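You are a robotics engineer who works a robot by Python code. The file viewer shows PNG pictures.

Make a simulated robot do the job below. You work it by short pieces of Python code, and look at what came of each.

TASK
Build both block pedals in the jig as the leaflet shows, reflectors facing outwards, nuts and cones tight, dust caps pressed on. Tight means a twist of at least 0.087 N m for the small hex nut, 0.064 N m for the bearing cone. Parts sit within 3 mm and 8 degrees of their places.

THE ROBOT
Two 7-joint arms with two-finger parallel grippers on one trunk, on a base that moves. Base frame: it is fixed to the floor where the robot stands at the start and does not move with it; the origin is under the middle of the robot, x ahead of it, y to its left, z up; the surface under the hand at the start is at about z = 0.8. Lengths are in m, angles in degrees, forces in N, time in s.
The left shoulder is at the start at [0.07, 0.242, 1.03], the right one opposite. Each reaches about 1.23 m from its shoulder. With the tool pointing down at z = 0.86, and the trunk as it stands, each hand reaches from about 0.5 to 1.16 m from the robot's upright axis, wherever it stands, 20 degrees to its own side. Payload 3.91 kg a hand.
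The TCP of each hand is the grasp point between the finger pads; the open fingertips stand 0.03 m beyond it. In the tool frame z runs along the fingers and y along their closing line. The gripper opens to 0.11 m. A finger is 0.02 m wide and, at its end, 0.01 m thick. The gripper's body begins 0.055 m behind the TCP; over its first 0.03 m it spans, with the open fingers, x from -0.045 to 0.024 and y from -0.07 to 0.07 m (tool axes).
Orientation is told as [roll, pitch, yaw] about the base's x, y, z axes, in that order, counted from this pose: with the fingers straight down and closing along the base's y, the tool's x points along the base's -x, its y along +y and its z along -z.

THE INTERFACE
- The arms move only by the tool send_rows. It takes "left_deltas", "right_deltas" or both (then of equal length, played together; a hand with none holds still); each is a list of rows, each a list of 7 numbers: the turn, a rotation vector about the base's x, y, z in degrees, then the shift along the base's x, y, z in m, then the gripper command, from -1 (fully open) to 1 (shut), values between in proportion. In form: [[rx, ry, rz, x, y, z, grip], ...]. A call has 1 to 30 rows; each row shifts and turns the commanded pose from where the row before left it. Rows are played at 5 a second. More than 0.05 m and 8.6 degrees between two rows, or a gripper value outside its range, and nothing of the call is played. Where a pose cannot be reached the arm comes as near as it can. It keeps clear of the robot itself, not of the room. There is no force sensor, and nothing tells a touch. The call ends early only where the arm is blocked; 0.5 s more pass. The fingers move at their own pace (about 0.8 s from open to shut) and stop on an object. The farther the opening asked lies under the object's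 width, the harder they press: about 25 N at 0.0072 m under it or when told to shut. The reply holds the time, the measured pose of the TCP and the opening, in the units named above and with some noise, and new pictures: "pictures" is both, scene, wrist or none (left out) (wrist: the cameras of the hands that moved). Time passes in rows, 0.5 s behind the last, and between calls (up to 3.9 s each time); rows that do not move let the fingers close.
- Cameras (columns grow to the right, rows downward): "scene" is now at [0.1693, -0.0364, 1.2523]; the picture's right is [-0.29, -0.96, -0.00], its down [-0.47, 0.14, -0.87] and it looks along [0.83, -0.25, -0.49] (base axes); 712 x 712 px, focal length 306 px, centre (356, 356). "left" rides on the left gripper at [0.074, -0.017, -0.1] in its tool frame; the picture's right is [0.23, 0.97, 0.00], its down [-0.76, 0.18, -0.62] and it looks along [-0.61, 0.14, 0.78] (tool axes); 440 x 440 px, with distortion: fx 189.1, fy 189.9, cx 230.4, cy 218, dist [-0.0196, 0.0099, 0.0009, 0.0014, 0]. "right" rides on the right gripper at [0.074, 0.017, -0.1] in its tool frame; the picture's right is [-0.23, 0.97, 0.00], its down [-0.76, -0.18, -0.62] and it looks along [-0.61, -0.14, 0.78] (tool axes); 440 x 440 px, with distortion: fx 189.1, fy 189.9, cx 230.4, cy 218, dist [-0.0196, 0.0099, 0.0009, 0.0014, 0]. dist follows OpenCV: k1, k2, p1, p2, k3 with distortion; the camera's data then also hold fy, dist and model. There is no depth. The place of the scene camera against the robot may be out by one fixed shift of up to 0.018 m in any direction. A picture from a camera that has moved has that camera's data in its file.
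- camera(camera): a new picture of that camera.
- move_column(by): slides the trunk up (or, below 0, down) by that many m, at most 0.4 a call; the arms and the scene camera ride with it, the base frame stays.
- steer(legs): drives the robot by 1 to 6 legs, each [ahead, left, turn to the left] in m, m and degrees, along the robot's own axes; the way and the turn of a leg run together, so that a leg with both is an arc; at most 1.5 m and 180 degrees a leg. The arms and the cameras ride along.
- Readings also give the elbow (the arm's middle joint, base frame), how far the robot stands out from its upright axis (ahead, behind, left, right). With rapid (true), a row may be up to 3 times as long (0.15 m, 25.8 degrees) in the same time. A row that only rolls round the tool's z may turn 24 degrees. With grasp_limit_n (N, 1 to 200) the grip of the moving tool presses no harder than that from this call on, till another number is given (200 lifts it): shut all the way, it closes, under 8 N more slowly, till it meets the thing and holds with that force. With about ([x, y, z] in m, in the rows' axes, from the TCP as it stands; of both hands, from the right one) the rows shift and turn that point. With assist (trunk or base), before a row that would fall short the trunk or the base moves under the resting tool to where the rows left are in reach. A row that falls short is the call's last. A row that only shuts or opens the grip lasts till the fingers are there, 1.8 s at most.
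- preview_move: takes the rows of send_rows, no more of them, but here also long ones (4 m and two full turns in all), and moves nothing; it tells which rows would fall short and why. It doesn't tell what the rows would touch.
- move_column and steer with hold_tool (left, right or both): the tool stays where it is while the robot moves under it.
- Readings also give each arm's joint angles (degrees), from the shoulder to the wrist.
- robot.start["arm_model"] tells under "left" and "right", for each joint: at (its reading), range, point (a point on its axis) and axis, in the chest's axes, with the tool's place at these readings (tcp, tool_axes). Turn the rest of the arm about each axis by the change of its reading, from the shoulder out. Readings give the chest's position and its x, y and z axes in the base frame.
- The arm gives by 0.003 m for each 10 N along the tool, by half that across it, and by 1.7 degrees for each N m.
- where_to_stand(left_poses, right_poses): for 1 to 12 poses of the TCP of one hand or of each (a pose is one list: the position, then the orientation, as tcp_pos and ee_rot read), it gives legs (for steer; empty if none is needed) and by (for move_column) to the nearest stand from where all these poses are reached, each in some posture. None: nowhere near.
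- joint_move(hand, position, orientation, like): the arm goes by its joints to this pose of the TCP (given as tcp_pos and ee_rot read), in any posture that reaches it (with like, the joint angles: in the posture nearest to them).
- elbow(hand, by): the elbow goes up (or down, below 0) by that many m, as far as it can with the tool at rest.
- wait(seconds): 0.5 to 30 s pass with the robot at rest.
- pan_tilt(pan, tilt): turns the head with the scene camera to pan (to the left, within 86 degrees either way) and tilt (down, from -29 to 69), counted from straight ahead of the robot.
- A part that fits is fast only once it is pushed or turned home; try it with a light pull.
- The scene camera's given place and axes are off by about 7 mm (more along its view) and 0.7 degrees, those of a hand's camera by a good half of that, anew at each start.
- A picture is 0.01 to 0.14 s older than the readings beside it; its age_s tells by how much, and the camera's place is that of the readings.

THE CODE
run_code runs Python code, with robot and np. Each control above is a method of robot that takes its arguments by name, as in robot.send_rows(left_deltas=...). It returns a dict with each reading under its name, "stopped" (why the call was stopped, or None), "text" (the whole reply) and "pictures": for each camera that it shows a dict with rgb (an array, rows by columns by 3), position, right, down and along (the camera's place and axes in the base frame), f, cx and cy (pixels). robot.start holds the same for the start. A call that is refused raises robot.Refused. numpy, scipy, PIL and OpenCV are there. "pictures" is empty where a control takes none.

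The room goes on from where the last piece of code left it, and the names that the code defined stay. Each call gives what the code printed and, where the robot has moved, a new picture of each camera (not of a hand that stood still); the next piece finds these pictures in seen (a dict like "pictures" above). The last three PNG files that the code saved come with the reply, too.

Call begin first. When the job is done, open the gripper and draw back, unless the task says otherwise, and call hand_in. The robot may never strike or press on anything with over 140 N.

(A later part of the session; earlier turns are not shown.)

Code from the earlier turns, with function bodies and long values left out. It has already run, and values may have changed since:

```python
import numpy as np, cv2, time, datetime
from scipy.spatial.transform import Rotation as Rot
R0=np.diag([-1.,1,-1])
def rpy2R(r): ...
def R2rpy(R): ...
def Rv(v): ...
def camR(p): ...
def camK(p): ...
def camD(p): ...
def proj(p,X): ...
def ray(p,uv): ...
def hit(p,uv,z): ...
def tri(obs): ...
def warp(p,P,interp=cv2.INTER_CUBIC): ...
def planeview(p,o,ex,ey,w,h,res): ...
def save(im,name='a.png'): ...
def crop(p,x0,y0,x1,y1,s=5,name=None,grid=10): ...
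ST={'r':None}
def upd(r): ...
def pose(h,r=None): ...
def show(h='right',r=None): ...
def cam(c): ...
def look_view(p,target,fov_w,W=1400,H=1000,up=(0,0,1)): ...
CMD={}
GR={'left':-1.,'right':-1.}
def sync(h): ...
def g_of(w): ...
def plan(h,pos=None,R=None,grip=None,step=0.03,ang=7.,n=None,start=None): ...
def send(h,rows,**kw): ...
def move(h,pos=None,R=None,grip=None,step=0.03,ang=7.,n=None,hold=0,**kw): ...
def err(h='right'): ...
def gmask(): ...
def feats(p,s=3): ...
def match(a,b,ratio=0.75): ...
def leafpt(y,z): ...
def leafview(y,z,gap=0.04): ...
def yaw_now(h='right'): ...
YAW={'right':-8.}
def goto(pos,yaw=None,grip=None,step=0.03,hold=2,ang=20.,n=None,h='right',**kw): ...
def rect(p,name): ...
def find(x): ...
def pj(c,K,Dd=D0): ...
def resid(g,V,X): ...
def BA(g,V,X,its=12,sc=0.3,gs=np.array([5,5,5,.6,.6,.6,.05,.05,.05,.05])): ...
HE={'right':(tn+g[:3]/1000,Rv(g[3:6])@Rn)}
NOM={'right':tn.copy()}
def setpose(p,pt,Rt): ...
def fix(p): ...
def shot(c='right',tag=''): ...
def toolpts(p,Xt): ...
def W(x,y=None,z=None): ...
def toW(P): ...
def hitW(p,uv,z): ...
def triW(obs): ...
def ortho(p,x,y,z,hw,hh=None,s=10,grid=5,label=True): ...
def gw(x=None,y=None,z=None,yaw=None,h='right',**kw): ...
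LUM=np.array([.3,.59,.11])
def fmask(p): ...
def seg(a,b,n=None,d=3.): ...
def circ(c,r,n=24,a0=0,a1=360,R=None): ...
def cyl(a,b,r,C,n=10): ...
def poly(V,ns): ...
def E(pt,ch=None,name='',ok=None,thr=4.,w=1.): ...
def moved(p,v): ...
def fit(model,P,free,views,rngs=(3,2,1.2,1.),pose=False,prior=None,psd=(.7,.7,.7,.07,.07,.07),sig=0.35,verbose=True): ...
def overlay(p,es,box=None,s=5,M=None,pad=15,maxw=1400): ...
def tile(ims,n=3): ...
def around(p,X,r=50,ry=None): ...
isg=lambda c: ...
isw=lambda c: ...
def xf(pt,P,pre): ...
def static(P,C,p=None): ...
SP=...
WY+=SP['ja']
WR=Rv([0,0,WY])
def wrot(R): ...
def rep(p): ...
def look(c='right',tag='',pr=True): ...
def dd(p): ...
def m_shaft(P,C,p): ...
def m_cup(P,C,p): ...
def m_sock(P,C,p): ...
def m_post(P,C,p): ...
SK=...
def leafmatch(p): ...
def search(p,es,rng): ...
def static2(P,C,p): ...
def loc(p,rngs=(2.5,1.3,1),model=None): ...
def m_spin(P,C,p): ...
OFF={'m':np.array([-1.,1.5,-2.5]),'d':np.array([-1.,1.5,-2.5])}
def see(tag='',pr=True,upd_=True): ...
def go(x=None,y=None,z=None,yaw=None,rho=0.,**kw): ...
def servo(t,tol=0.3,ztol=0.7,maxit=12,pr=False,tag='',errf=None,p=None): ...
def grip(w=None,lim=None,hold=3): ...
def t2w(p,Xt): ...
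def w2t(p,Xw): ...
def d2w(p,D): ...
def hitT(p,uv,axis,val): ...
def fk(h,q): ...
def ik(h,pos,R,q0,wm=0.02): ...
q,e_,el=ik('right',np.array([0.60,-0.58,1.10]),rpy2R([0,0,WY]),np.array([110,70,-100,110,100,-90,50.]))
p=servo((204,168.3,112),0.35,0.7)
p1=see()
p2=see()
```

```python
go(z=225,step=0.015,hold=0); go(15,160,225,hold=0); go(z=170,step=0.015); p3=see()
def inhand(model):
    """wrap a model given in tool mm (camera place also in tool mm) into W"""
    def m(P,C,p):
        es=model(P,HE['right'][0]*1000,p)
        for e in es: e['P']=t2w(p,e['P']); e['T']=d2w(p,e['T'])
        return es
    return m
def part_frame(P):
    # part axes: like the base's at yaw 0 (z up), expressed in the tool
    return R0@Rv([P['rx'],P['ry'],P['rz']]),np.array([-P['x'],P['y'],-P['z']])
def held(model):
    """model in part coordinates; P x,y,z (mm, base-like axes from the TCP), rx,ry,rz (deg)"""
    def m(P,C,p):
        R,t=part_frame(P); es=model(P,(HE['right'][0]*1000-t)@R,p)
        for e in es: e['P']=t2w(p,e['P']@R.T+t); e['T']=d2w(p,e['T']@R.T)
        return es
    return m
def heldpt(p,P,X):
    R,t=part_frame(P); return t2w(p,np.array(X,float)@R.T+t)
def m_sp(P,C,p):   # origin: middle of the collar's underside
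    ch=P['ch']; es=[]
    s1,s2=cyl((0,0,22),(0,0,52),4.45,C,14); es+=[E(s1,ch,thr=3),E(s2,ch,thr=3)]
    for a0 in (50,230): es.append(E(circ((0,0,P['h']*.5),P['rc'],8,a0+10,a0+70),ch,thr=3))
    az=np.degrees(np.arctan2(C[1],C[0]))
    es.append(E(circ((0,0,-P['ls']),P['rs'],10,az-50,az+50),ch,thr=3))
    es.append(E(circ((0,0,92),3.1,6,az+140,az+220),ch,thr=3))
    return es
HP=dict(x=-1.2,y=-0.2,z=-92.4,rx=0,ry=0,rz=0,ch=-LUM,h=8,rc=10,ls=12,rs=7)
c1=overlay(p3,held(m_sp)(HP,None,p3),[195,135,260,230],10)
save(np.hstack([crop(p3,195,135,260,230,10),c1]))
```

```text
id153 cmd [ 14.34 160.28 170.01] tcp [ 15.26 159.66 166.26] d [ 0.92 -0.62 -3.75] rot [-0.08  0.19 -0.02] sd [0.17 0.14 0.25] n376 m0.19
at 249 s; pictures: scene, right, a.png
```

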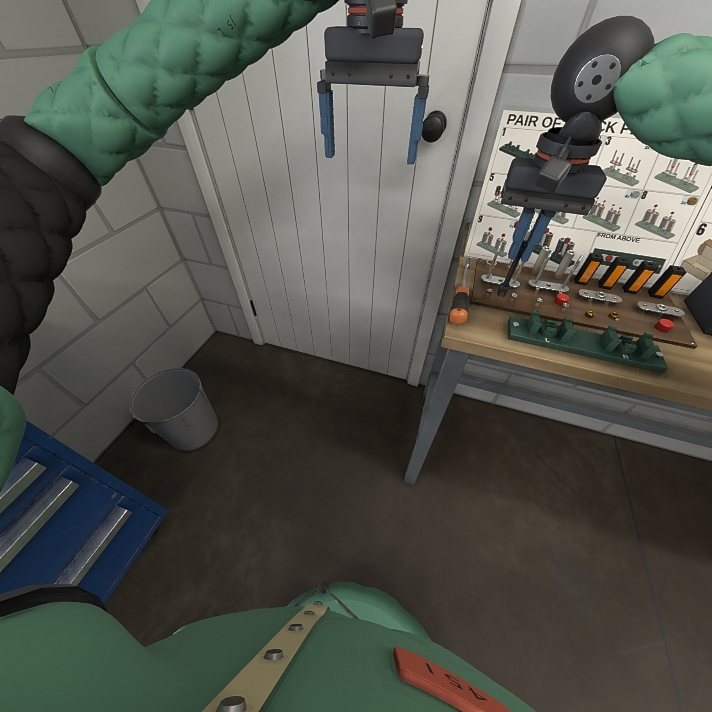

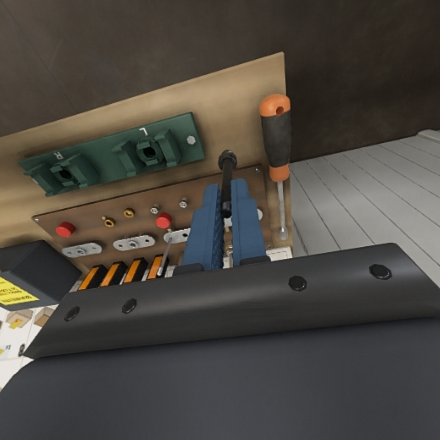

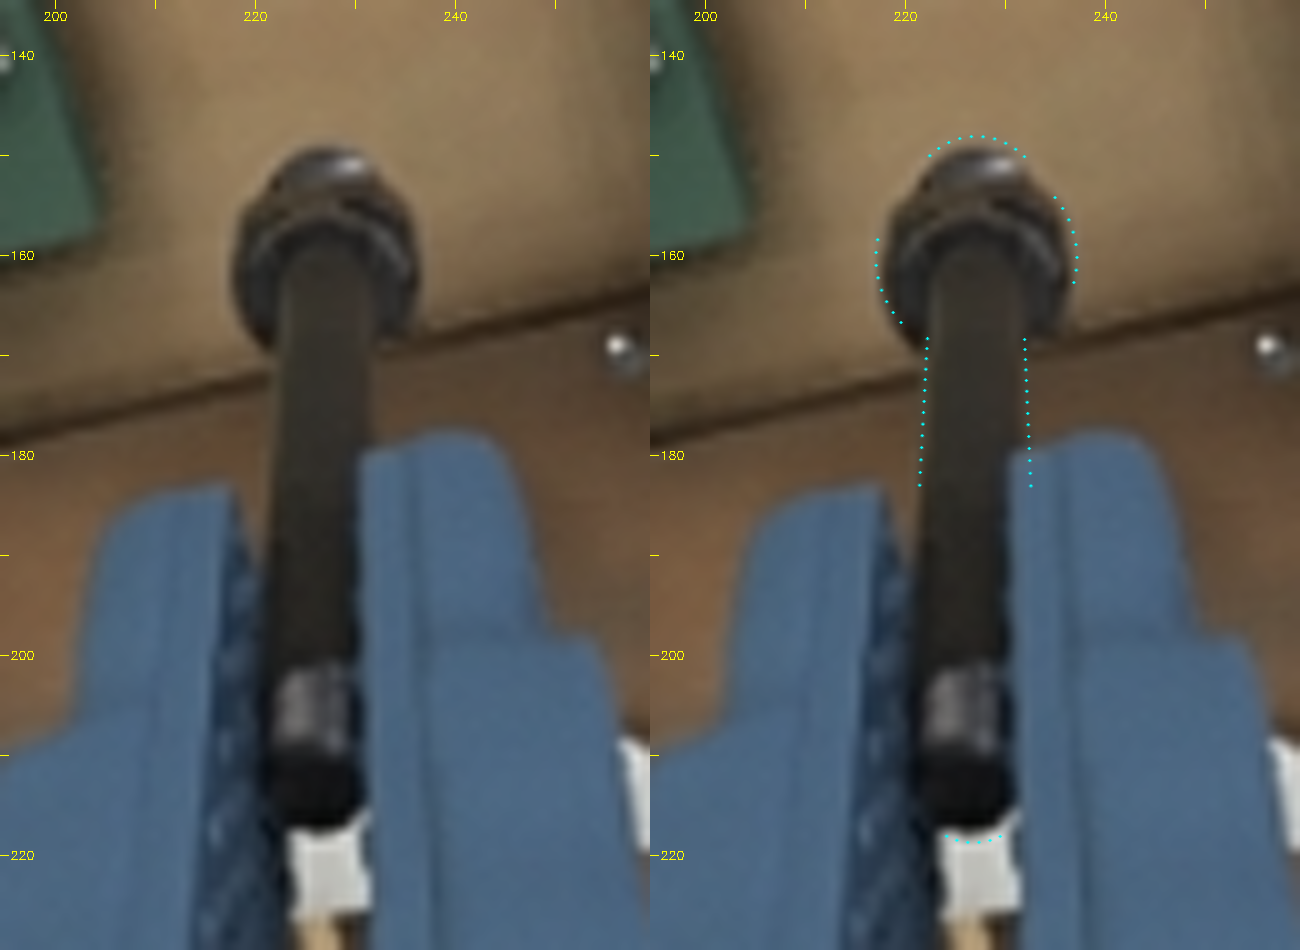

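```python
def watch_pose(T,phi,D,zc,pitch=0):
    f=np.radians(phi); e=np.radians(pitch)
    z=np.array([np.cos(f)*np.cos(e),np.sin(f)*np.cos(e),np.sin(e)]); y=np.array([np.sin(f),-np.cos(f),0]); x=np.cross(y,z)
    R=np.array([x,y,z]).T; C=np.array([T[0]-D*np.cos(f),T[1]-D*np.sin(f),zc]); t=C-R@np.array([74,-17,-100.])
    return W(t),WR@R
for T_,phi in [((0,62),-25),((0,62),-40),((0,-62),-25),((0,-62),-35)]:
    pos,R=watch_pose(T_,phi,190,125)
    for q0 in ([90,35,-63,108,-79,60,76],[60,35,-63,120,0,0,0],[60,60,-63,120,90,-60,-76]):
        q,e_,el=ik('left',pos,R,np.array(q0,float)); print(T_,phi,np.round(pos,3),np.round(toW(pos)),np.round(q),round(e_,3),el)
```

```text
(0, 62) -25 [ 0.556 -0.215  0.851] [-89.  85.  51.] [ 133.  -23. -138.  129. -164.   92.  163.] 1.921 [0.4504 0.0103 1.3385]
(0, 62) -25 [ 0.556 -0.215  0.851] [-89.  85.  51.] [  50.   15.  -81.  129.  -27.  -74. -112.] 0.001 [0.4841 0.3504 0.692 ]
(0, 62) -25 [ 0.556 -0.215  0.851] [-89.  85.  51.] [  50.   15.  -81.  129.  -27.  -74. -112.] 0.001 [0.4841 0.3504 0.692 ]
(0, 62) -40 [ 0.567 -0.194  0.851] [-80. 107.  51.] [  -2.  -17.  -33.  131. -164.   53.  -26.] 0.007 [0.0837 0.0637 0.5168]
(0, 62) -40 [ 0.567 -0.194  0.851] [-80. 107.  51.] [  60.   24.  -86.  131.  -20.  -57. -103.] 0.001 [0.5116 0.4326 0.7727]
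(0, 62) -40 [ 0.567 -0.194  0.851] [-80. 107.  51.] [  60.   24.  -86.  131.  -20.  -57. -103.] 0.001 [0.5116 0.4326 0.7727]
(0, -62) -25 [ 0.542 -0.338  0.851] [-89. -39.  51.] [ 124.  -23. -129.  118. -164.   90.  148.] 0.784 [0.4898 0.0063 1.2794]
(0, -62) -25 [ 0.542 -0.338  0.851] [-89. -39.  51.] [  51.    2.  -83.  118.  -29.  -77. -112.] 0.0 [0.4946 0.2207 0.6889]
(0, -62) -25 [ 0.542 -0.338  0.851] [-89. -39.  51.] [  51.    2.  -83.  118.  -29.  -77. -112.] 0.0 [0.4946 0.2207 0.6889]
(0, -62) -35 [ 0.549 -0.324  0.851] [-83. -24.  51.] [  -6.  -23.  -39.  120. -164.   40.  -34.] 3.831 [0.0531 0.0098 0.5394]
(0, -62) -35 [ 0.549 -0.324  0.851] [-83. -24.  51.] [  58.    7.  -87.  121.  -23.  -68. -106.] 0.0 [0.5306 0.2743 0.7402]
(0, -62) -35 [ 0.549 -0.324  0.851] [-83. -24.  51.] [  58.    7.  -87.  121.  -23.  -68. -106.] 0.0 [0.5306 0.2743 0.7401]
at 249 s; pictures: none, as the robot has not moved
```

```python
r=upd(robot.pan_tilt(pan=55,tilt=45)); ps=r['pictures']['scene']
c=ps['rgb'].copy()
for X_ in ([0.51,0.43,0.77],[0.51,0.43,0.0],[0.5,0.53,0.7]):
    u=proj(ps,X_)[0]; cv2.circle(c,(int(u[0]),int(u[1])),4,(255,0,0),-1)
save(c)
```

```text
at 250 s; pictures: scene, a.png
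```

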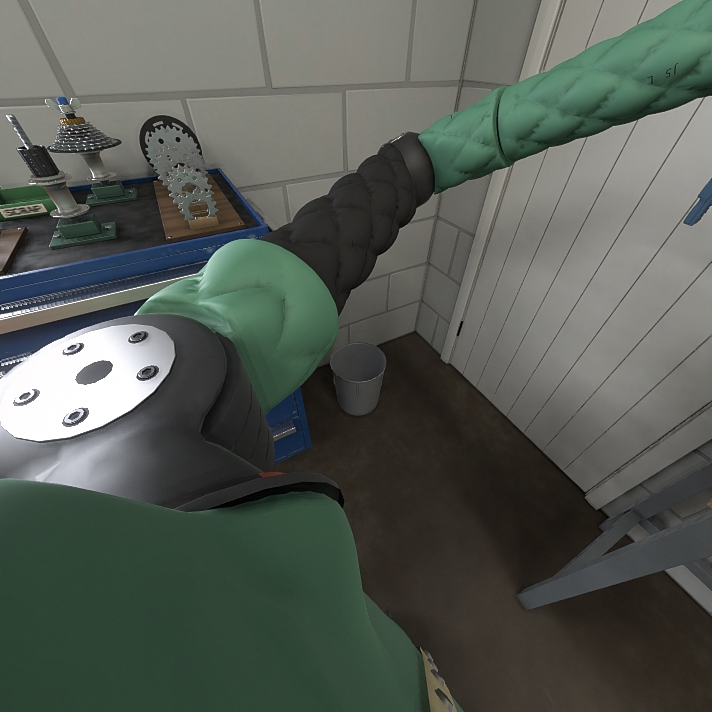

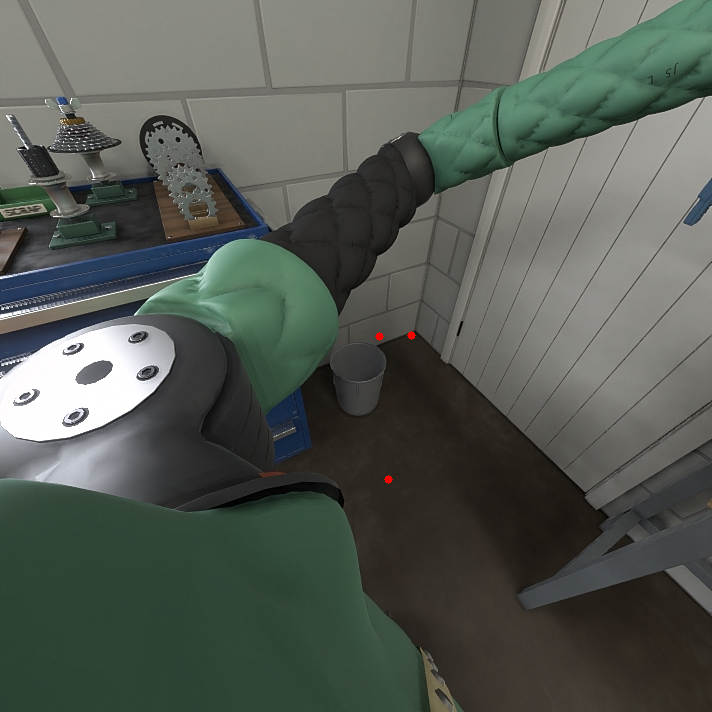

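```python
print(hit(ps,(310,450),0),hit(ps,(270,228),0.88),hit(ps,(0,290),0.88))
upd(robot.pan_tilt(pan=10,tilt=48))
pos,R=watch_pose((0,62),-50,290,200)
q0=np.array(ST['r']['left_joint angles'])
q,e_,el=ik('left',pos,R,np.array([60,24,-86,131,-20,-57,-103.])); print(pos,q,e_,el)
for t in np.linspace(0,1,9):
    a,b,c=fk('left',q0+(q-q0)*t); print(np.round(a,3),np.round(toW(a)),np.round(b[:,2],2),np.round(c[3],2))
```

```text
[0.3137 0.7237 0.    ] [0.3991 0.8908 0.88  ] [-0.1713  0.9331  0.88  ]
[ 0.5227 -0.0986  0.926 ] [  69.0437   38.6413  -85.5711  142.72     -9.6045  -46.2386 -100.6438] 0.0016162407785236255 [0.4891 0.5523 0.8701]
[0.674 0.102 1.092] [ -8. 413. 292.] [ 0.01 -0.   -1.  ] [0.53 0.53 1.06]
[0.632 0.026 1.046] [-41. 333. 246.] [-0.13 -0.31 -0.94] [0.53 0.53 1.03]
[ 0.581 -0.038  1.024] [-84. 264. 224.] [-0.29 -0.57 -0.77] [0.53 0.53 1.01]
[ 0.536 -0.086  1.022] [-124.  211.  222.] [-0.39 -0.77 -0.5 ] [0.53 0.54 0.98]
[ 0.506 -0.118  1.03 ] [-149.  176.  230.] [-0.38 -0.9  -0.21] [0.52 0.54 0.96]
[ 0.498 -0.134  1.034] [-156.  158.  234.] [-0.23 -0.97  0.05] [0.52 0.54 0.94]
[ 0.506 -0.137  1.021] [-147.  157.  221.] [ 0.01 -0.98  0.19] [0.51 0.55 0.91]
[ 0.519 -0.125  0.985] [-136.  170.  185.] [ 0.3  -0.94  0.17] [0.5  0.55 0.89]
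[ 0.523 -0.099  0.926] [-135.  197.  126.] [ 0.55 -0.83  0.  ] [0.49 0.55 0.87]
at 252 s; pictures: scene
```

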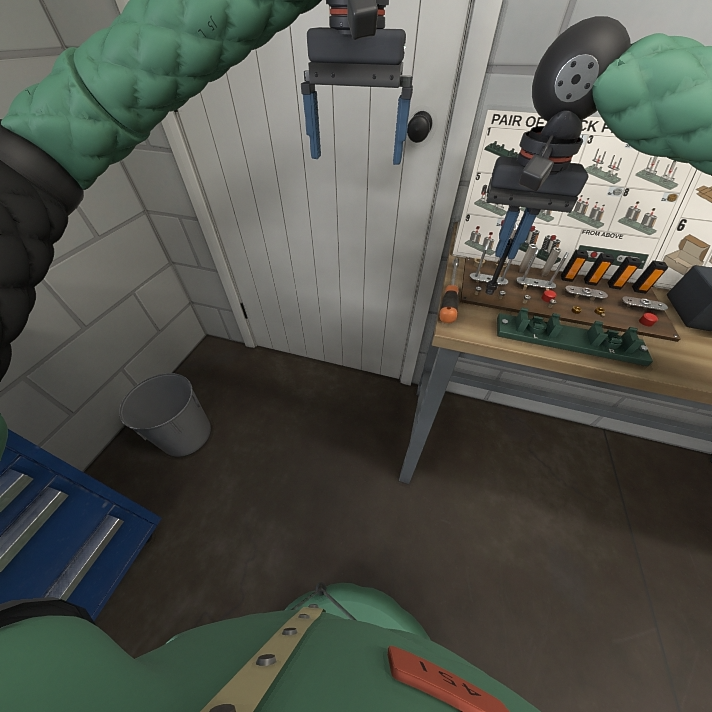

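```python
go(z=200,hold=0); go(0,-80,200)
pos,R=watch_pose((0,62),-42,250,200)
q,e_,el=ik('left',pos,R,np.array([60,24,-86,131,-20,-57,-103.])); print(pos,q,e_,el)
r=upd(robot.joint_move(hand='left',position=[float(x) for x in pos],orientation=[float(x) for x in R2rpy(R)],like=[float(x) for x in q])); show('left'); print(r['left_elbow'])
CMD['left']=(pos,R); print(err('left'))
```

```text
[ 0.5296 -0.1466  0.926 ] [  67.6684   29.2225  -85.2381  139.9173  -11.3778  -60.2426 -102.2974] 0.0012698079239759075 [0.5244 0.4749 0.8446]
left [0.5299, -0.1462, 0.925] [83.0, 89.9, -145.7] open 0.1097 j [78.8, 29.3, -95.2, 140.9, -14.4, -63.3, -90.9] t 262.2
[0.5522, 0.474, 0.9293]
(array([ 0.33,  0.39, -1.  ]), array([-0.06,  0.08, -0.14]))
at 262 s; pictures: scene, right, left
```

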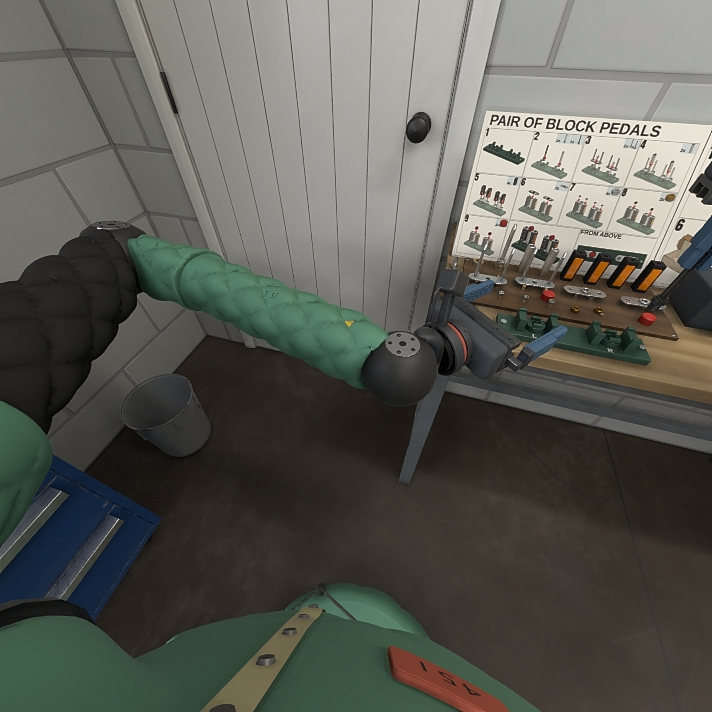

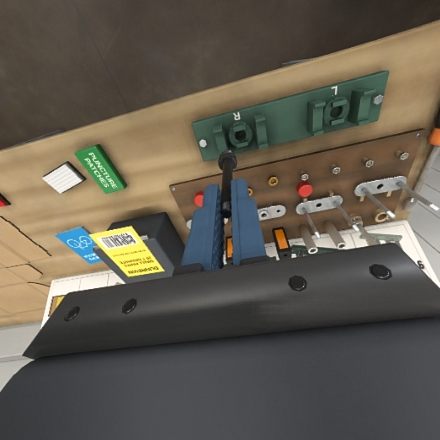

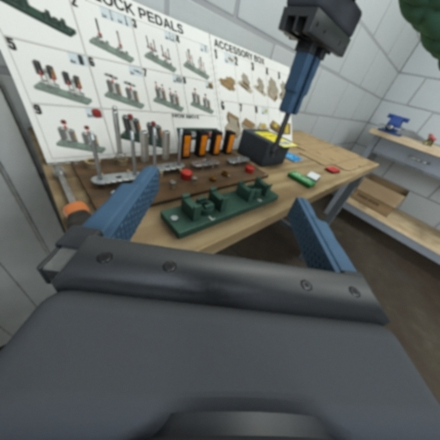

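```python
pl0=shot('left','cal')
pos,R=watch_pose((0,62),-35,200,135)
print(robot.preview_move(left_deltas=plan('left',pos,R,step=0.012))['text'])
move('left',pos,R,step=0.012,hold=2); show('left'); print(err('left'))
pl1=shot('left','cal')
ms=[(q['left_pose'][1].T@(q['position']-q['left_pose'][0]),q['left_pose'][1].T@camR(q)) for q in (pl0,pl1)]; print(ms)
NOM['left']=np.array([0.0738,-0.017,-0.1007]); HE['left']=(NOM['left'].copy(),Rot.from_matrix([m[1] for m in ms]).mean().as_matrix())
fix(pl0); fix(pl1)
save(overlay(pl1,static(SP,toW(pl1['position'])),[0,0,440,300],3))
```

```text
every row is in reach
left [0.554, -0.1942, 0.8611] [-57.7, 89.9, 81.0] open 0.1097 j [72.8, 21.9, -97.8, 133.0, -21.5, -70.7, -90.8] t 264.3
(array([-1.48, -0.03,  0.1 ]), array([ 0.1 , -0.02,  0.26]))
[(array([ 0.0747, -0.0174, -0.0997]), array([[ 0.2267, -0.7619, -0.6067],
       [ 0.974 ,  0.1771,  0.1415],
       [-0.0004, -0.623 ,  0.7822]])), (array([ 0.0743, -0.0196, -0.0993]), array([[ 0.2276, -0.761 , -0.6075],
       [ 0.9737,  0.1772,  0.1429],
       [-0.0011, -0.6241,  0.7814]]))]
at 264 s; pictures: scene, left, a.png
```

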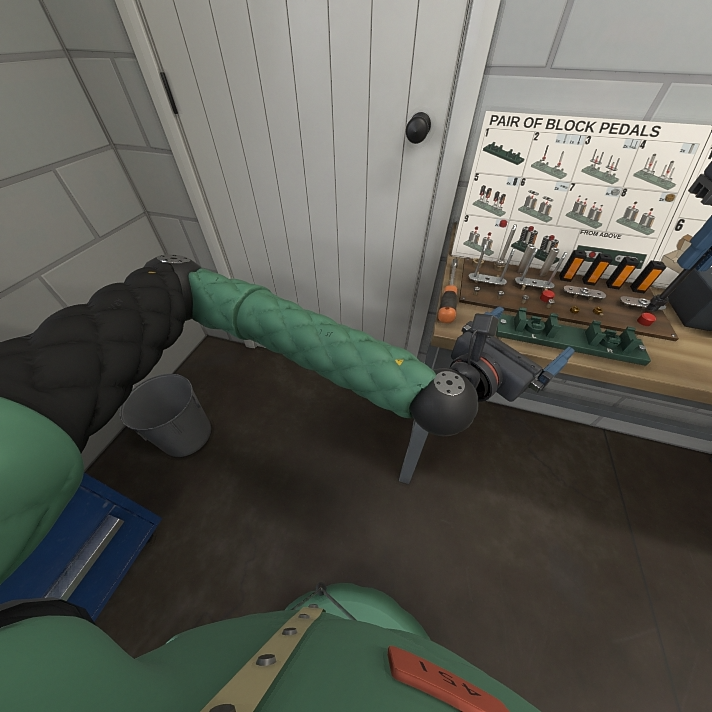

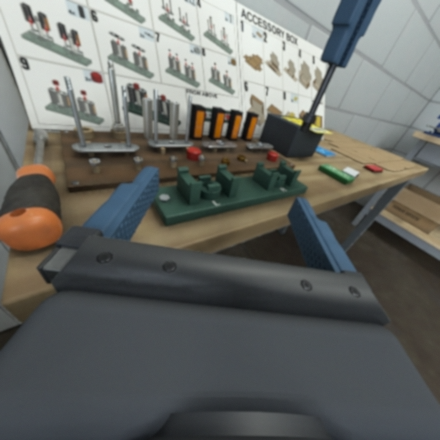

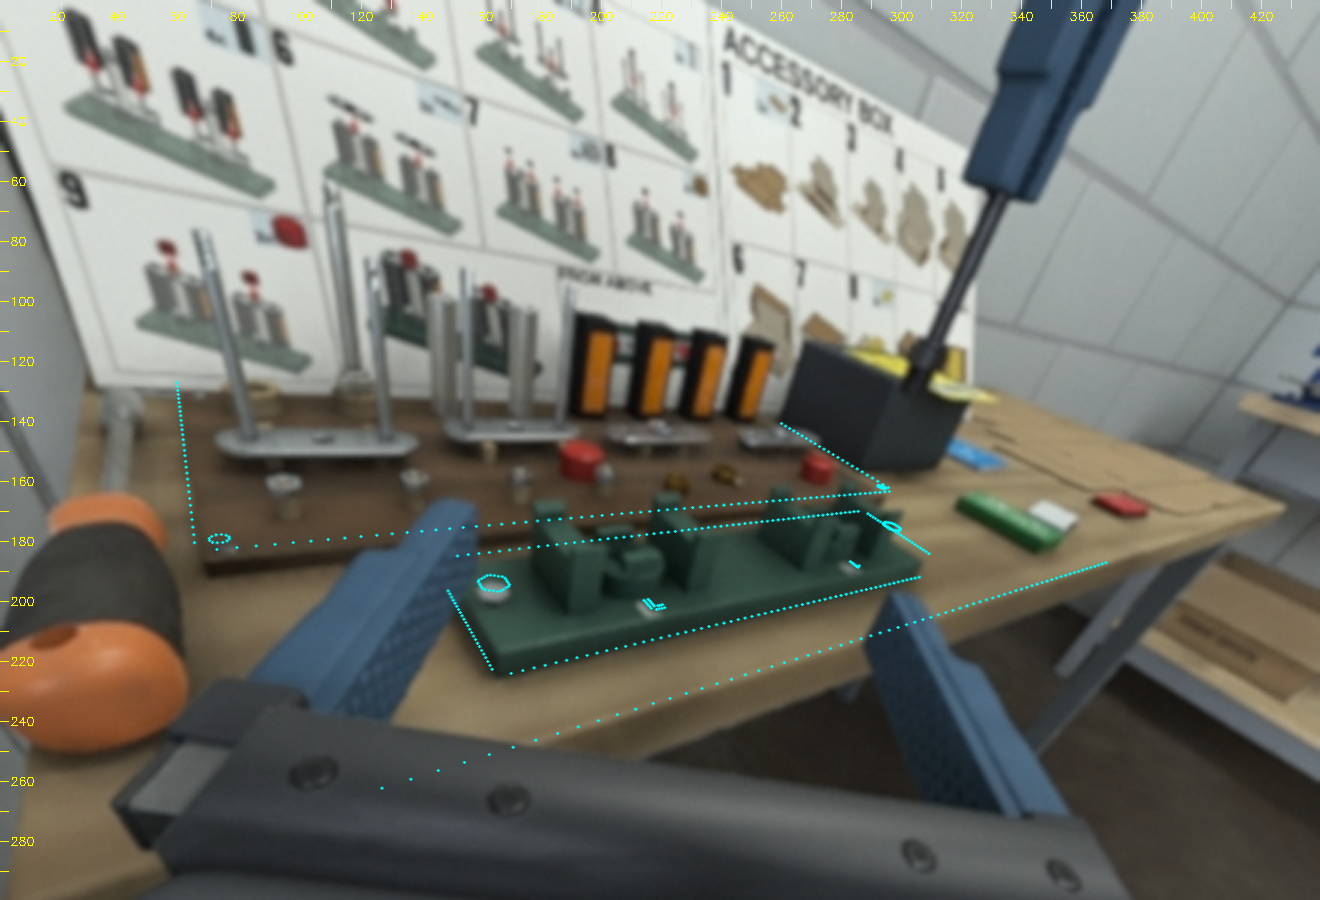

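```python
for q in (pl0,pl1):
    q['psd']=(5,5,5,.6,.6,.6)
    for k in range(2): q.pop('lm',None); loc(q,(3,2,1.3,1))
    print(rep(q),len(q['lm'][0]),fit.sd)
    print('cam in tool',q['tR0'].T@(q['position']-q['tp0'])*1000,np.degrees(Rot.from_matrix(q['tR0'].T@q['tR']).as_rotvec()))
q=pl1; HE['left']=(q['tR0'].T@(q['position']-q['tp0']),q['tR0'].T@camR(q))
def seeL(pr=True):
    q=shot('left'); q['psd']=(1.2,1.2,1.2,.15,.15,.15); loc(q)
    if pr: print('L',rep(q))
    return q
go(1,62,200,hold=0); go(z=150,step=0.012); p=servo((1.2,62.2,146),0.6,1)
pl=seeL()
def drawW(p,P,model,box,s): 
    R,t=part_frame(P)
    return R,t
def m_world(model,ph,P):
    """the held part of hand picture ph as a model in W, for another camera"""
    def m(Q,C,p):
        R,t=part_frame(Q); es=model(Q,(w2t(ph,C)-t)@R,p)
        for e in es: e['P']=t2w(ph,e['P']@R.T+t); e['T']=d2w(ph,e['T']@R.T)
        return es
    return m
HP.update(rc=9.5,rs=6.3,ls=11)
save(np.hstack([overlay(p,m_world(m_sp,p,HP)(HP,toW(p['position']),p)+m_sock(SK,toW(p['position']),p),[190,120,270,230],8),overlay(pl,m_world(m_sp,p,HP)(HP,toW(pl['position']),pl)+m_sock(SK,np.array([0,62,0]),pl),[175,100,255,210],8)]))
```

```text
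id154 cmd [-122.85  149.74  126.  ] tcp [-125.5   152.56  130.77] d [-2.65  2.82  4.77] rot [161.86  89.71 -60.42] sd [0.23 0.34 0.4 ] n307 m0.21 46 [0.2261 0.3373 0.3967 0.0365 0.0503 0.0416]
cam in tool [  78.6039  -16.8046 -105.3112] [-0.1377  0.2917  0.0073]
id155 cmd [-91.67 105.43  61.  ] tcp [-94.74 107.09  66.  ] d [-3.08  1.66  5.  ] rot [-159.38   89.68  -14.33] sd [0.22 0.22 0.23] n292 m0.31 40 [0.2224 0.22   0.2349 0.032  0.0348 0.034 ]
cam in tool [  77.8419  -16.6687 -104.186 ] [-0.2097  0.3564  0.0289]
servo it 1 err [ 0.24  0.25 -0.61] id157 cmd [ -0.18  60.75 146.61] tcp [  0.96  61.95 146.61] d [1.14 1.2  0.  ] rot [0.08 0.2  0.03] sd [0.14 0.13 0.13] n322 m0.11
L id158 cmd [-91.67 105.43  61.  ] tcp [-91.96 105.62  61.27] d [-0.3   0.19  0.27] rot [-47.51  89.87  97.74] sd [0.22 0.21 0.22] n275 m0.25
at 268 s; pictures: scene, right, left, a.png
```

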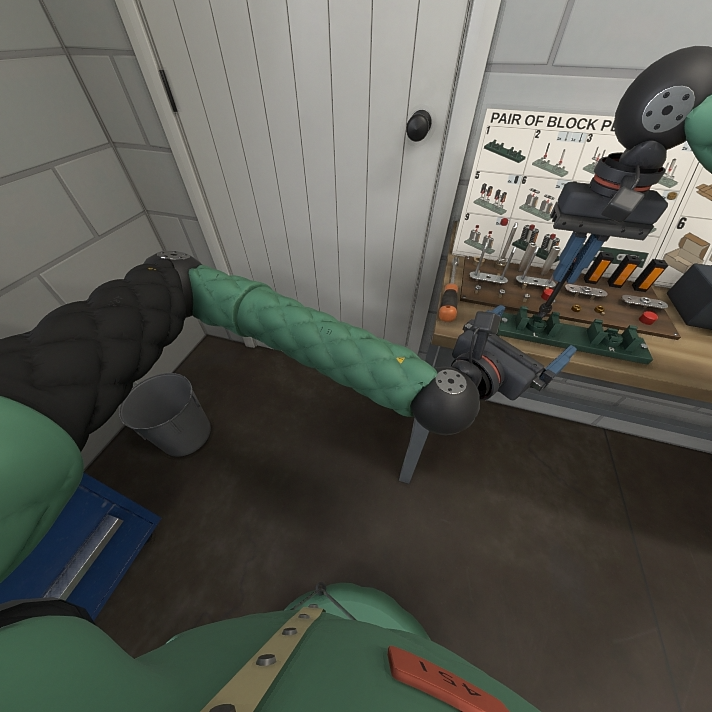

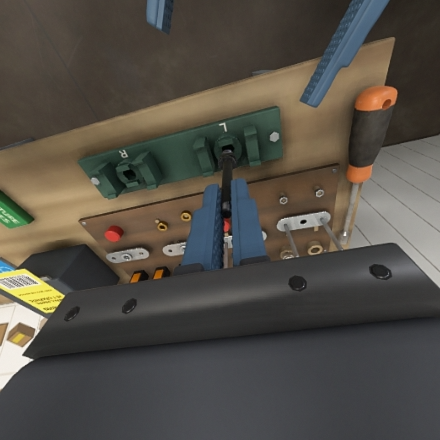

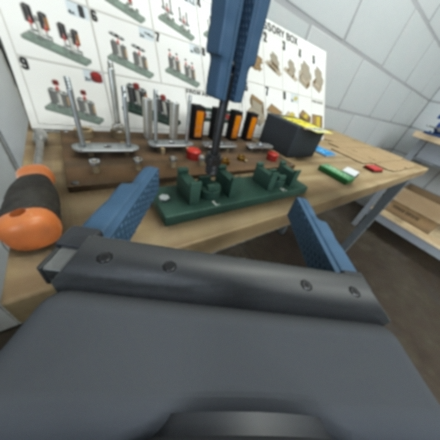

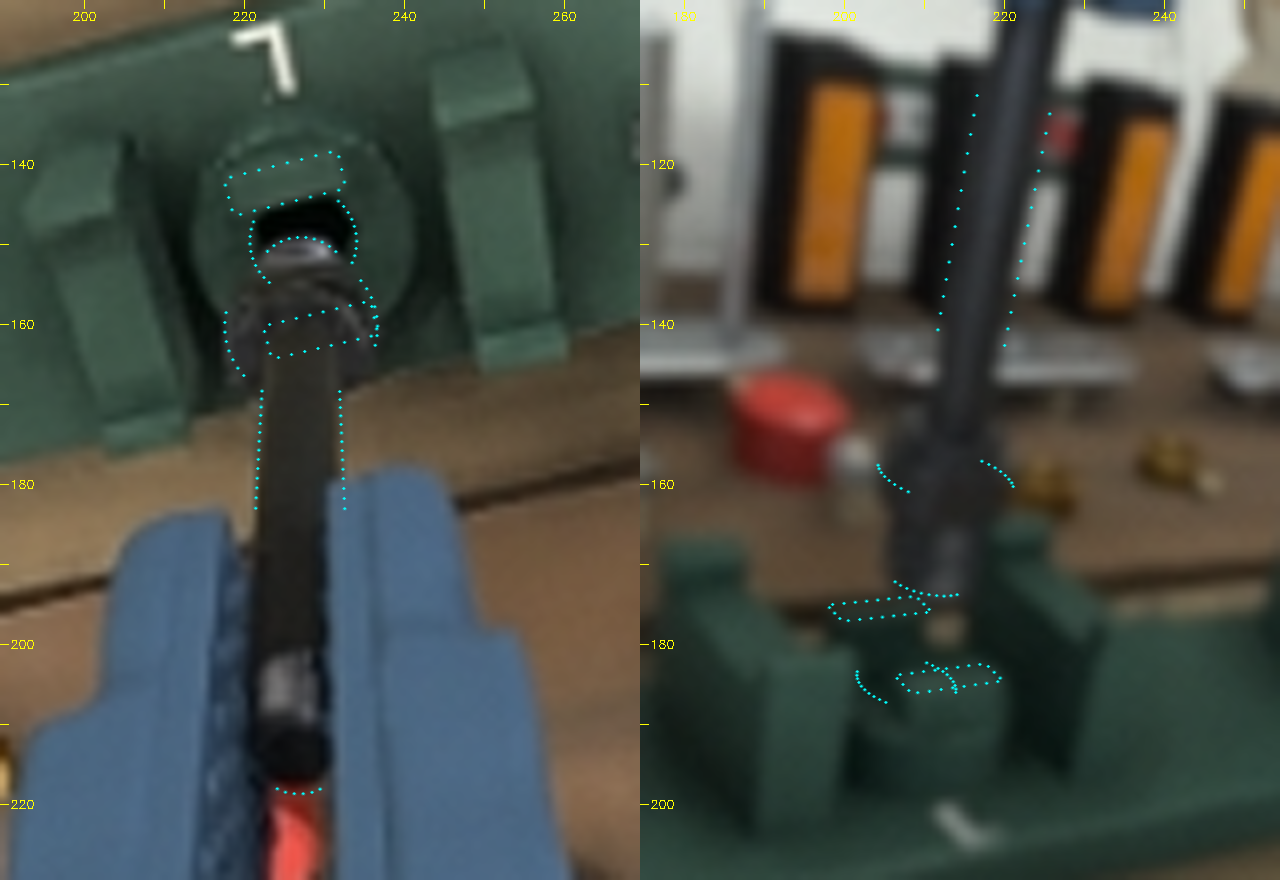

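```python
def m_sp(P,C,p):   # origin: middle of the collar's underside
    ch=P['ch']; es=[]
    s1,s2=cyl((0,0,24),(0,0,50),4.45,C,12); es+=[E(s1,ch,thr=3),E(s2,ch,thr=3)]
    es.append(E(circ((0,0,0),P['rc'],7,112,137),ch,thr=3)); es.append(E(circ((0,0,0),P['rc'],7,215,245),ch,thr=3))
    es.append(E(circ((0,0,P['h']),P['rc'],7,48,75),ch,thr=3)); es.append(E(circ((0,0,P['h']),P['rc'],9,270,312),ch,thr=3))
    az=np.degrees(np.arctan2(C[1],C[0]))
    es.append(E(circ((0,0,-P['ls']),P['rs'],10,az-55,az+55),ch,thr=3))
    es.append(E(circ((0,0,92),3.1,6,az+140,az+220),ch,thr=3))
    return es
print('from pick',w2t(p1,[204,168,20]),w2t(p1,[204,168,112]))
HP.update(h=7,x=-1,rs=6.5)
H1=fit(held(m_sp),HP,['x','y','rx','ry','rc','rs'],[p3],rngs=(2,1.5,1,1),prior=dict(rx=.5,ry=.5))
H2=fit(held(m_sp),H1,['x','y','rx','ry'],[p],rngs=(1.5,1,1),prior=dict(rx=.5,ry=.5))
save(overlay(p3,held(m_sp)(H1,None,p3),[195,135,260,230],10))
```

```text
from pick [ 0.9353 -0.1427 92.4282] [ 1.2594 -0.066   0.4288]
x=-0.36(0.14) y=-0.45(0.08) rx=-0.43(0.17) ry=-0.82(0.17) rc=9.30(0.07) rs=7.18(0.20) | n [62] med 0.16
x=-0.78(0.29) y=-0.23(0.17) rx=-0.04(0.24) ry=-0.69(0.21) | n [38] med 0.26
at 268 s; pictures: a.png
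```

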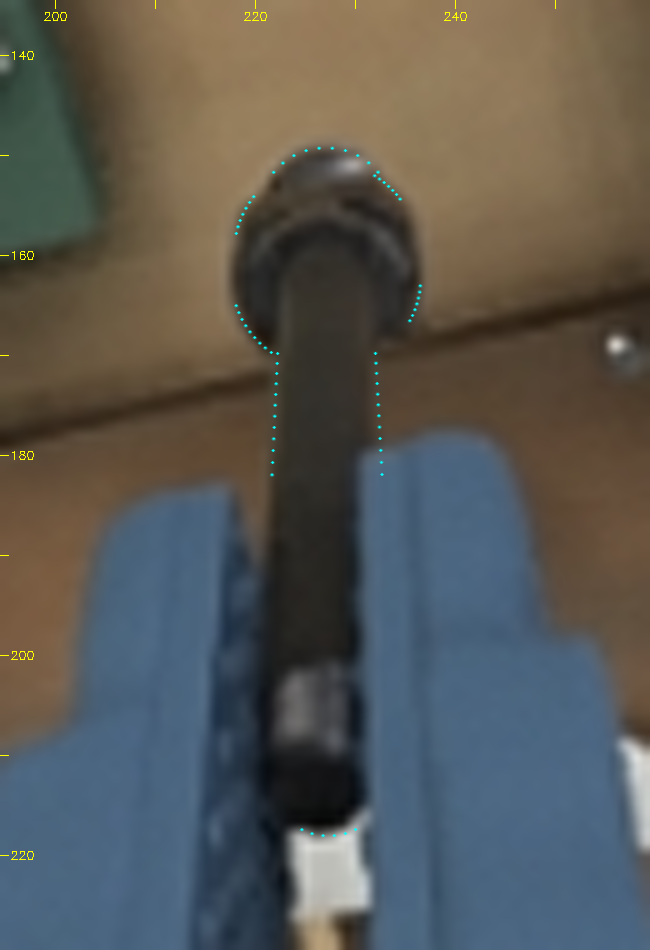

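```python
HP=dict(H1); HP.update(x=-0.5,y=-0.4,rx=-0.3,ry=-0.7)
def aim(X,t,P=None):
    return lambda p: np.array(t,float)-heldpt(p,P or HP,X)
def drop(dz,lat=(0,0),tag='',pr=True,n=1,upd_=False):
    """one straight row down"""
    v=np.array([lat[0],lat[1],-dz])/n; g=GR['right']
    send('right',[[0,0,0,*(WR@v/1000),g]]*n+[[0]*6+[g]]); return see(tag,pr,upd_)
stub=(0,0,-11)
p=servo((0,0,0),0.3,0.6,errf=aim(stub,(0,62,33.8)))
p=drop(6.8,upd_=True); print(heldpt(p,HP,stub))
p=servo((0,0,0),0.25,0.5,errf=aim(stub,(0,62,26.8)),p=p)
pl=seeL()
save(np.hstack([crop(p,190,120,270,230,8),crop(pl,175,120,255,230,8)]))
```

```text
servo it 9 err [-0.02 -0.07 -0.38] id168 cmd [  0.43  61.73 137.61] tcp [  0.58  62.37 137.58] d [ 0.14  0.64 -0.02] rot [0.09 0.1  0.02] sd [0.14 0.13 0.12] n326 m0.12
id169 cmd [  0.43  61.73 130.81] tcp [  0.64  62.92 130.54] d [ 0.21  1.19 -0.26] rot [0.08 0.11 0.  ] sd [0.13 0.12 0.12] n322 m0.14
[ 0.0842 62.6031 27.1446]
servo it 3 err [-0.17  0.07 -0.09] id172 cmd [  0.76  61.73 130.76] tcp [  0.69  62.25 130.29] d [-0.07  0.52 -0.48] rot [0.08 0.09 0.02] sd [0.13 0.12 0.12] n321 m0.13
L id173 cmd [-91.67 105.43  61.  ] tcp [-91.84 105.42  61.36] d [-0.17 -0.01  0.36] rot [-49.87  89.87  95.43] sd [0.22 0.21 0.22] n280 m0.29
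at 278 s; pictures: scene, right, a.png
```

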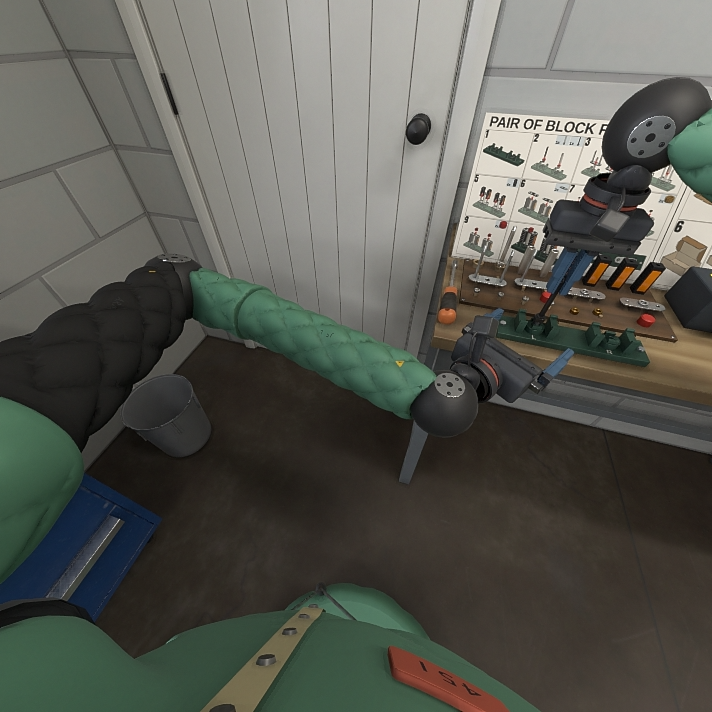

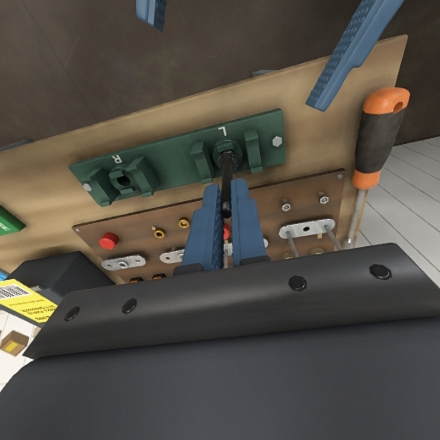

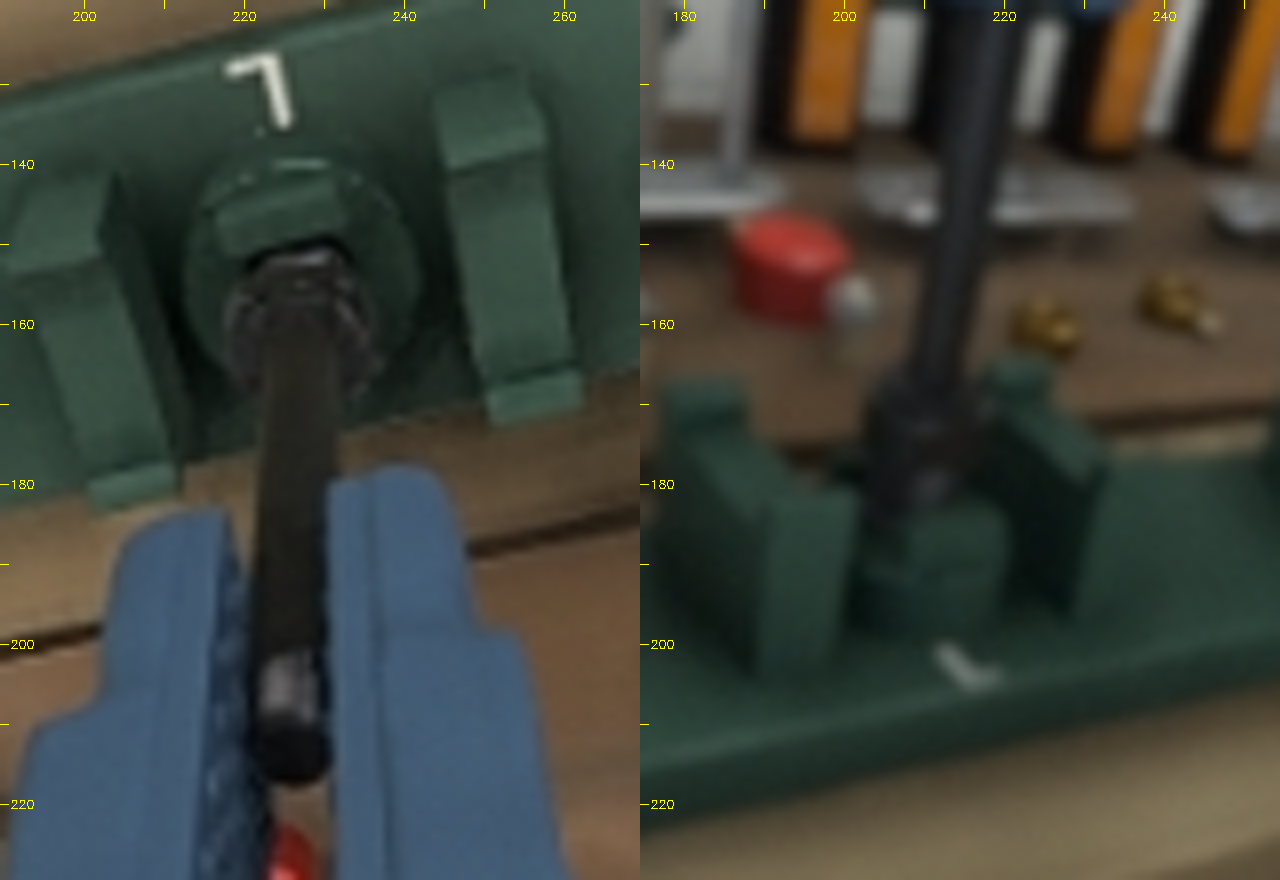

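```python
def shift(a,b,box,r=5):
    x0,y0,x1,y1=box; f=lambda q,k:cv2.resize(q['rgb'][y0-k:y1+k,x0-k:x1+k].astype(np.float32),None,fx=8,fy=8,interpolation=cv2.INTER_CUBIC)
    m=cv2.matchTemplate(f(b,r),f(a,0),cv2.TM_CCOEFF_NORMED); j,i=np.unravel_index(m.argmax(),m.shape); return np.array([i/8-r,j/8-r]),round(float(m.max()),2)
pref=p; ims=[]
for dz in (4,4,3):
    p=drop(dz); s_=shift(pref,p,(221,196,231,215)); print('stub',heldpt(p,HP,stub),'slip',s_); ims.append(crop(p,195,130,260,230,6))
    if dd(p)[2]-OFF['m'][2]>1.6 or abs(s_[0][1])>1: print('held up'); break
save(tile(ims))
```

```text
id174 cmd [  0.76  61.73 126.76] tcp [  1.31  62.34 128.13] d [0.54 0.61 1.37] rot [0.09 0.21 0.04] sd [0.13 0.11 0.12] n327 m0.11
stub [ 0.5625 62.041  24.7373] slip (array([0., 0.]), 0.99)
held up
at 278 s; pictures: scene, left, a.png
```

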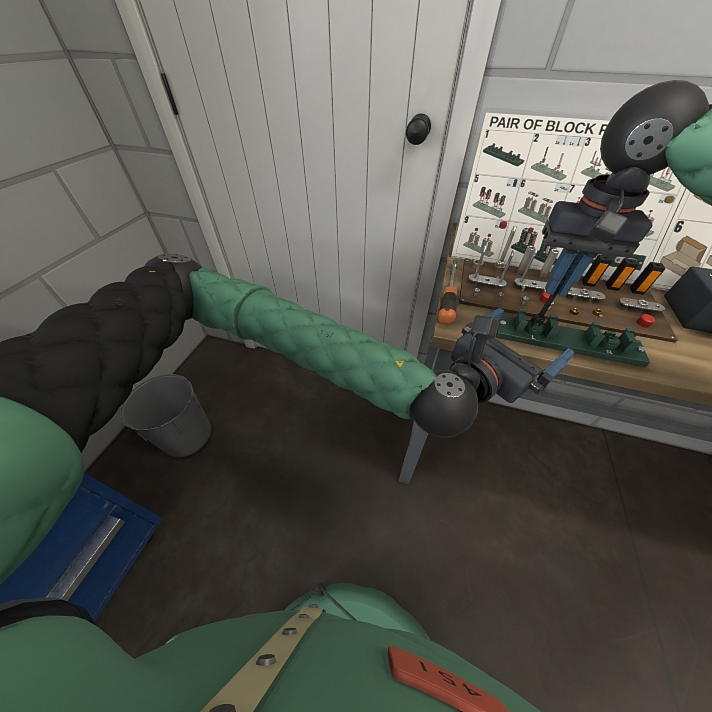

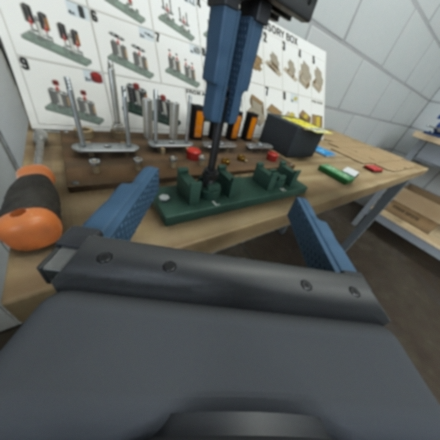

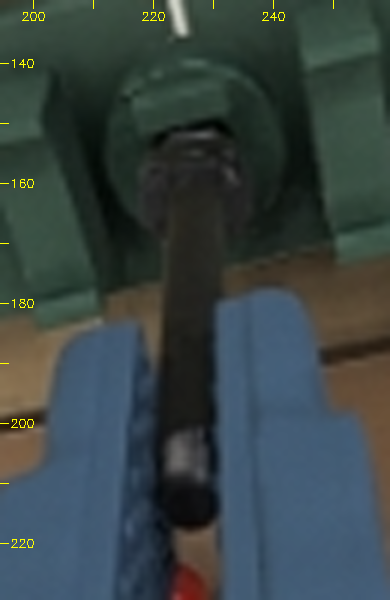

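```python
p=drop(0.3,(-1.2,0)); print('stub',heldpt(p,HP,stub),'slip',shift(pref,p,(221,196,231,215)),shift(pref,p,(219,153,235,168)))
crop(p,195,130,260,230,8,'a.png');
```

```text
id175 cmd [ -0.44  61.73 126.46] tcp [  0.46  61.93 125.81] d [ 0.89  0.2  -0.65] rot [ 0.12  0.19 -0.  ] sd [0.12 0.11 0.12] n326 m0.12
stub [-0.2551 61.69   22.4154] slip (array([0., 0.]), 0.99) (array([0.125, 0.125]), 0.6)
at 279 s; pictures: scene, left, a.png
```

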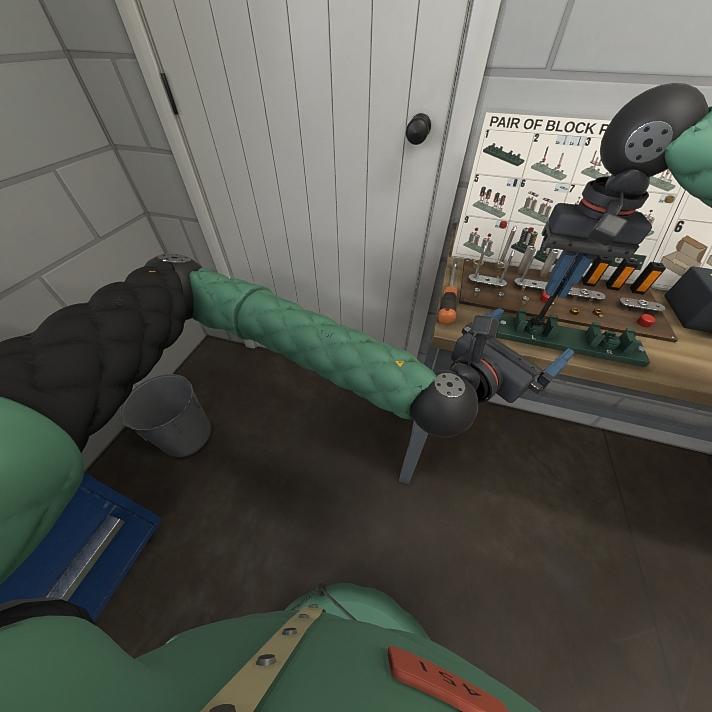

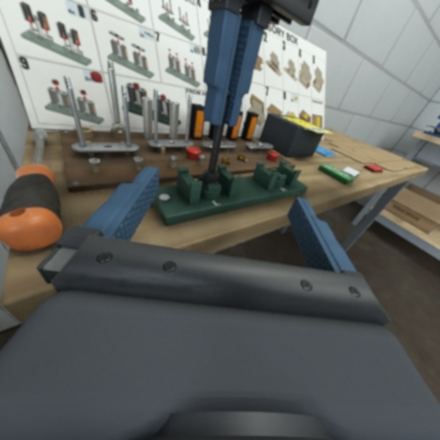

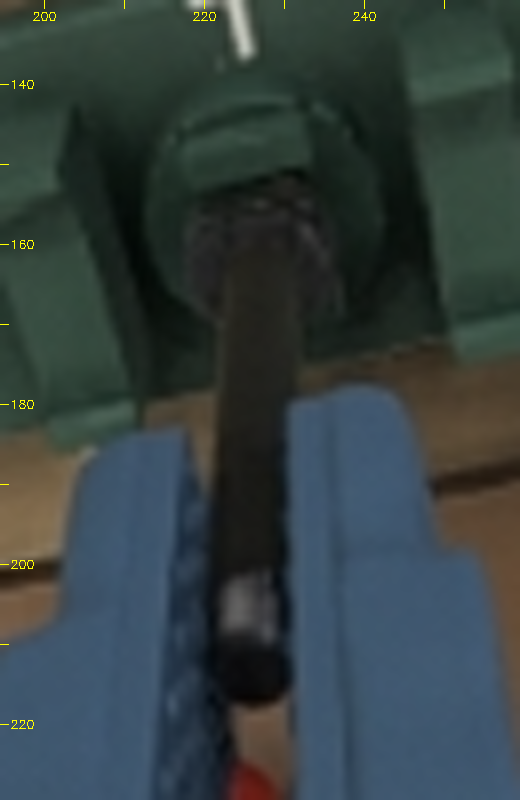

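```python
ims=[]
for dz,lat in ((4,(0.3,0.2)),(3,(0,0)),(2,(0,0)),(2,(0,0))):
    p=drop(dz,lat); s_=shift(pref,p,(221,196,231,215)); print('collar underside',heldpt(p,HP,(0,0,0)),'slip',s_); ims.append(crop(p,195,130,260,230,6))
    if dd(p)[2]-OFF['m'][2]>1.8 or abs(s_[0][1])>1: print('held up'); break
save(tile(ims,4))
```

```text
id176 cmd [ -0.14  61.93 122.46] tcp [  0.88  62.46 122.55] d [1.01 0.53 0.09] rot [0.05 0.12 0.02] sd [0.12 0.11 0.12] n319 m0.15
collar underside [ 0.1833 62.1374 30.153 ] slip (array([0., 0.]), 0.99)
id177 cmd [ -0.14  61.93 119.46] tcp [  0.82  62.25 120.72] d [0.96 0.33 1.26] rot [ 0.1   0.11 -0.02] sd [0.12 0.11 0.12] n316 m0.14
collar underside [ 0.1482 62.0127 28.3221] slip (array([0., 0.]), 0.99)
id178 cmd [ -0.14  61.93 117.46] tcp [  0.49  62.97 118.69] d [0.63 1.04 1.23] rot [ 0.02  0.11 -0.  ] sd [0.12 0.11 0.12] n309 m0.14
collar underside [-0.183  62.6074 26.2948] slip (array([ 0.   , -0.125]), 0.99)
id179 cmd [ -0.14  61.93 115.46] tcp [  0.22  62.76 118.59] d [0.36 0.83 3.13] rot [ 0.11  0.   -0.  ] sd [0.12 0.11 0.12] n308 m0.15
collar underside [-0.2818 62.5329 26.193 ] slip (array([0., 0.]), 0.99)
held up
at 281 s; pictures: scene, right, left, a.png
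```

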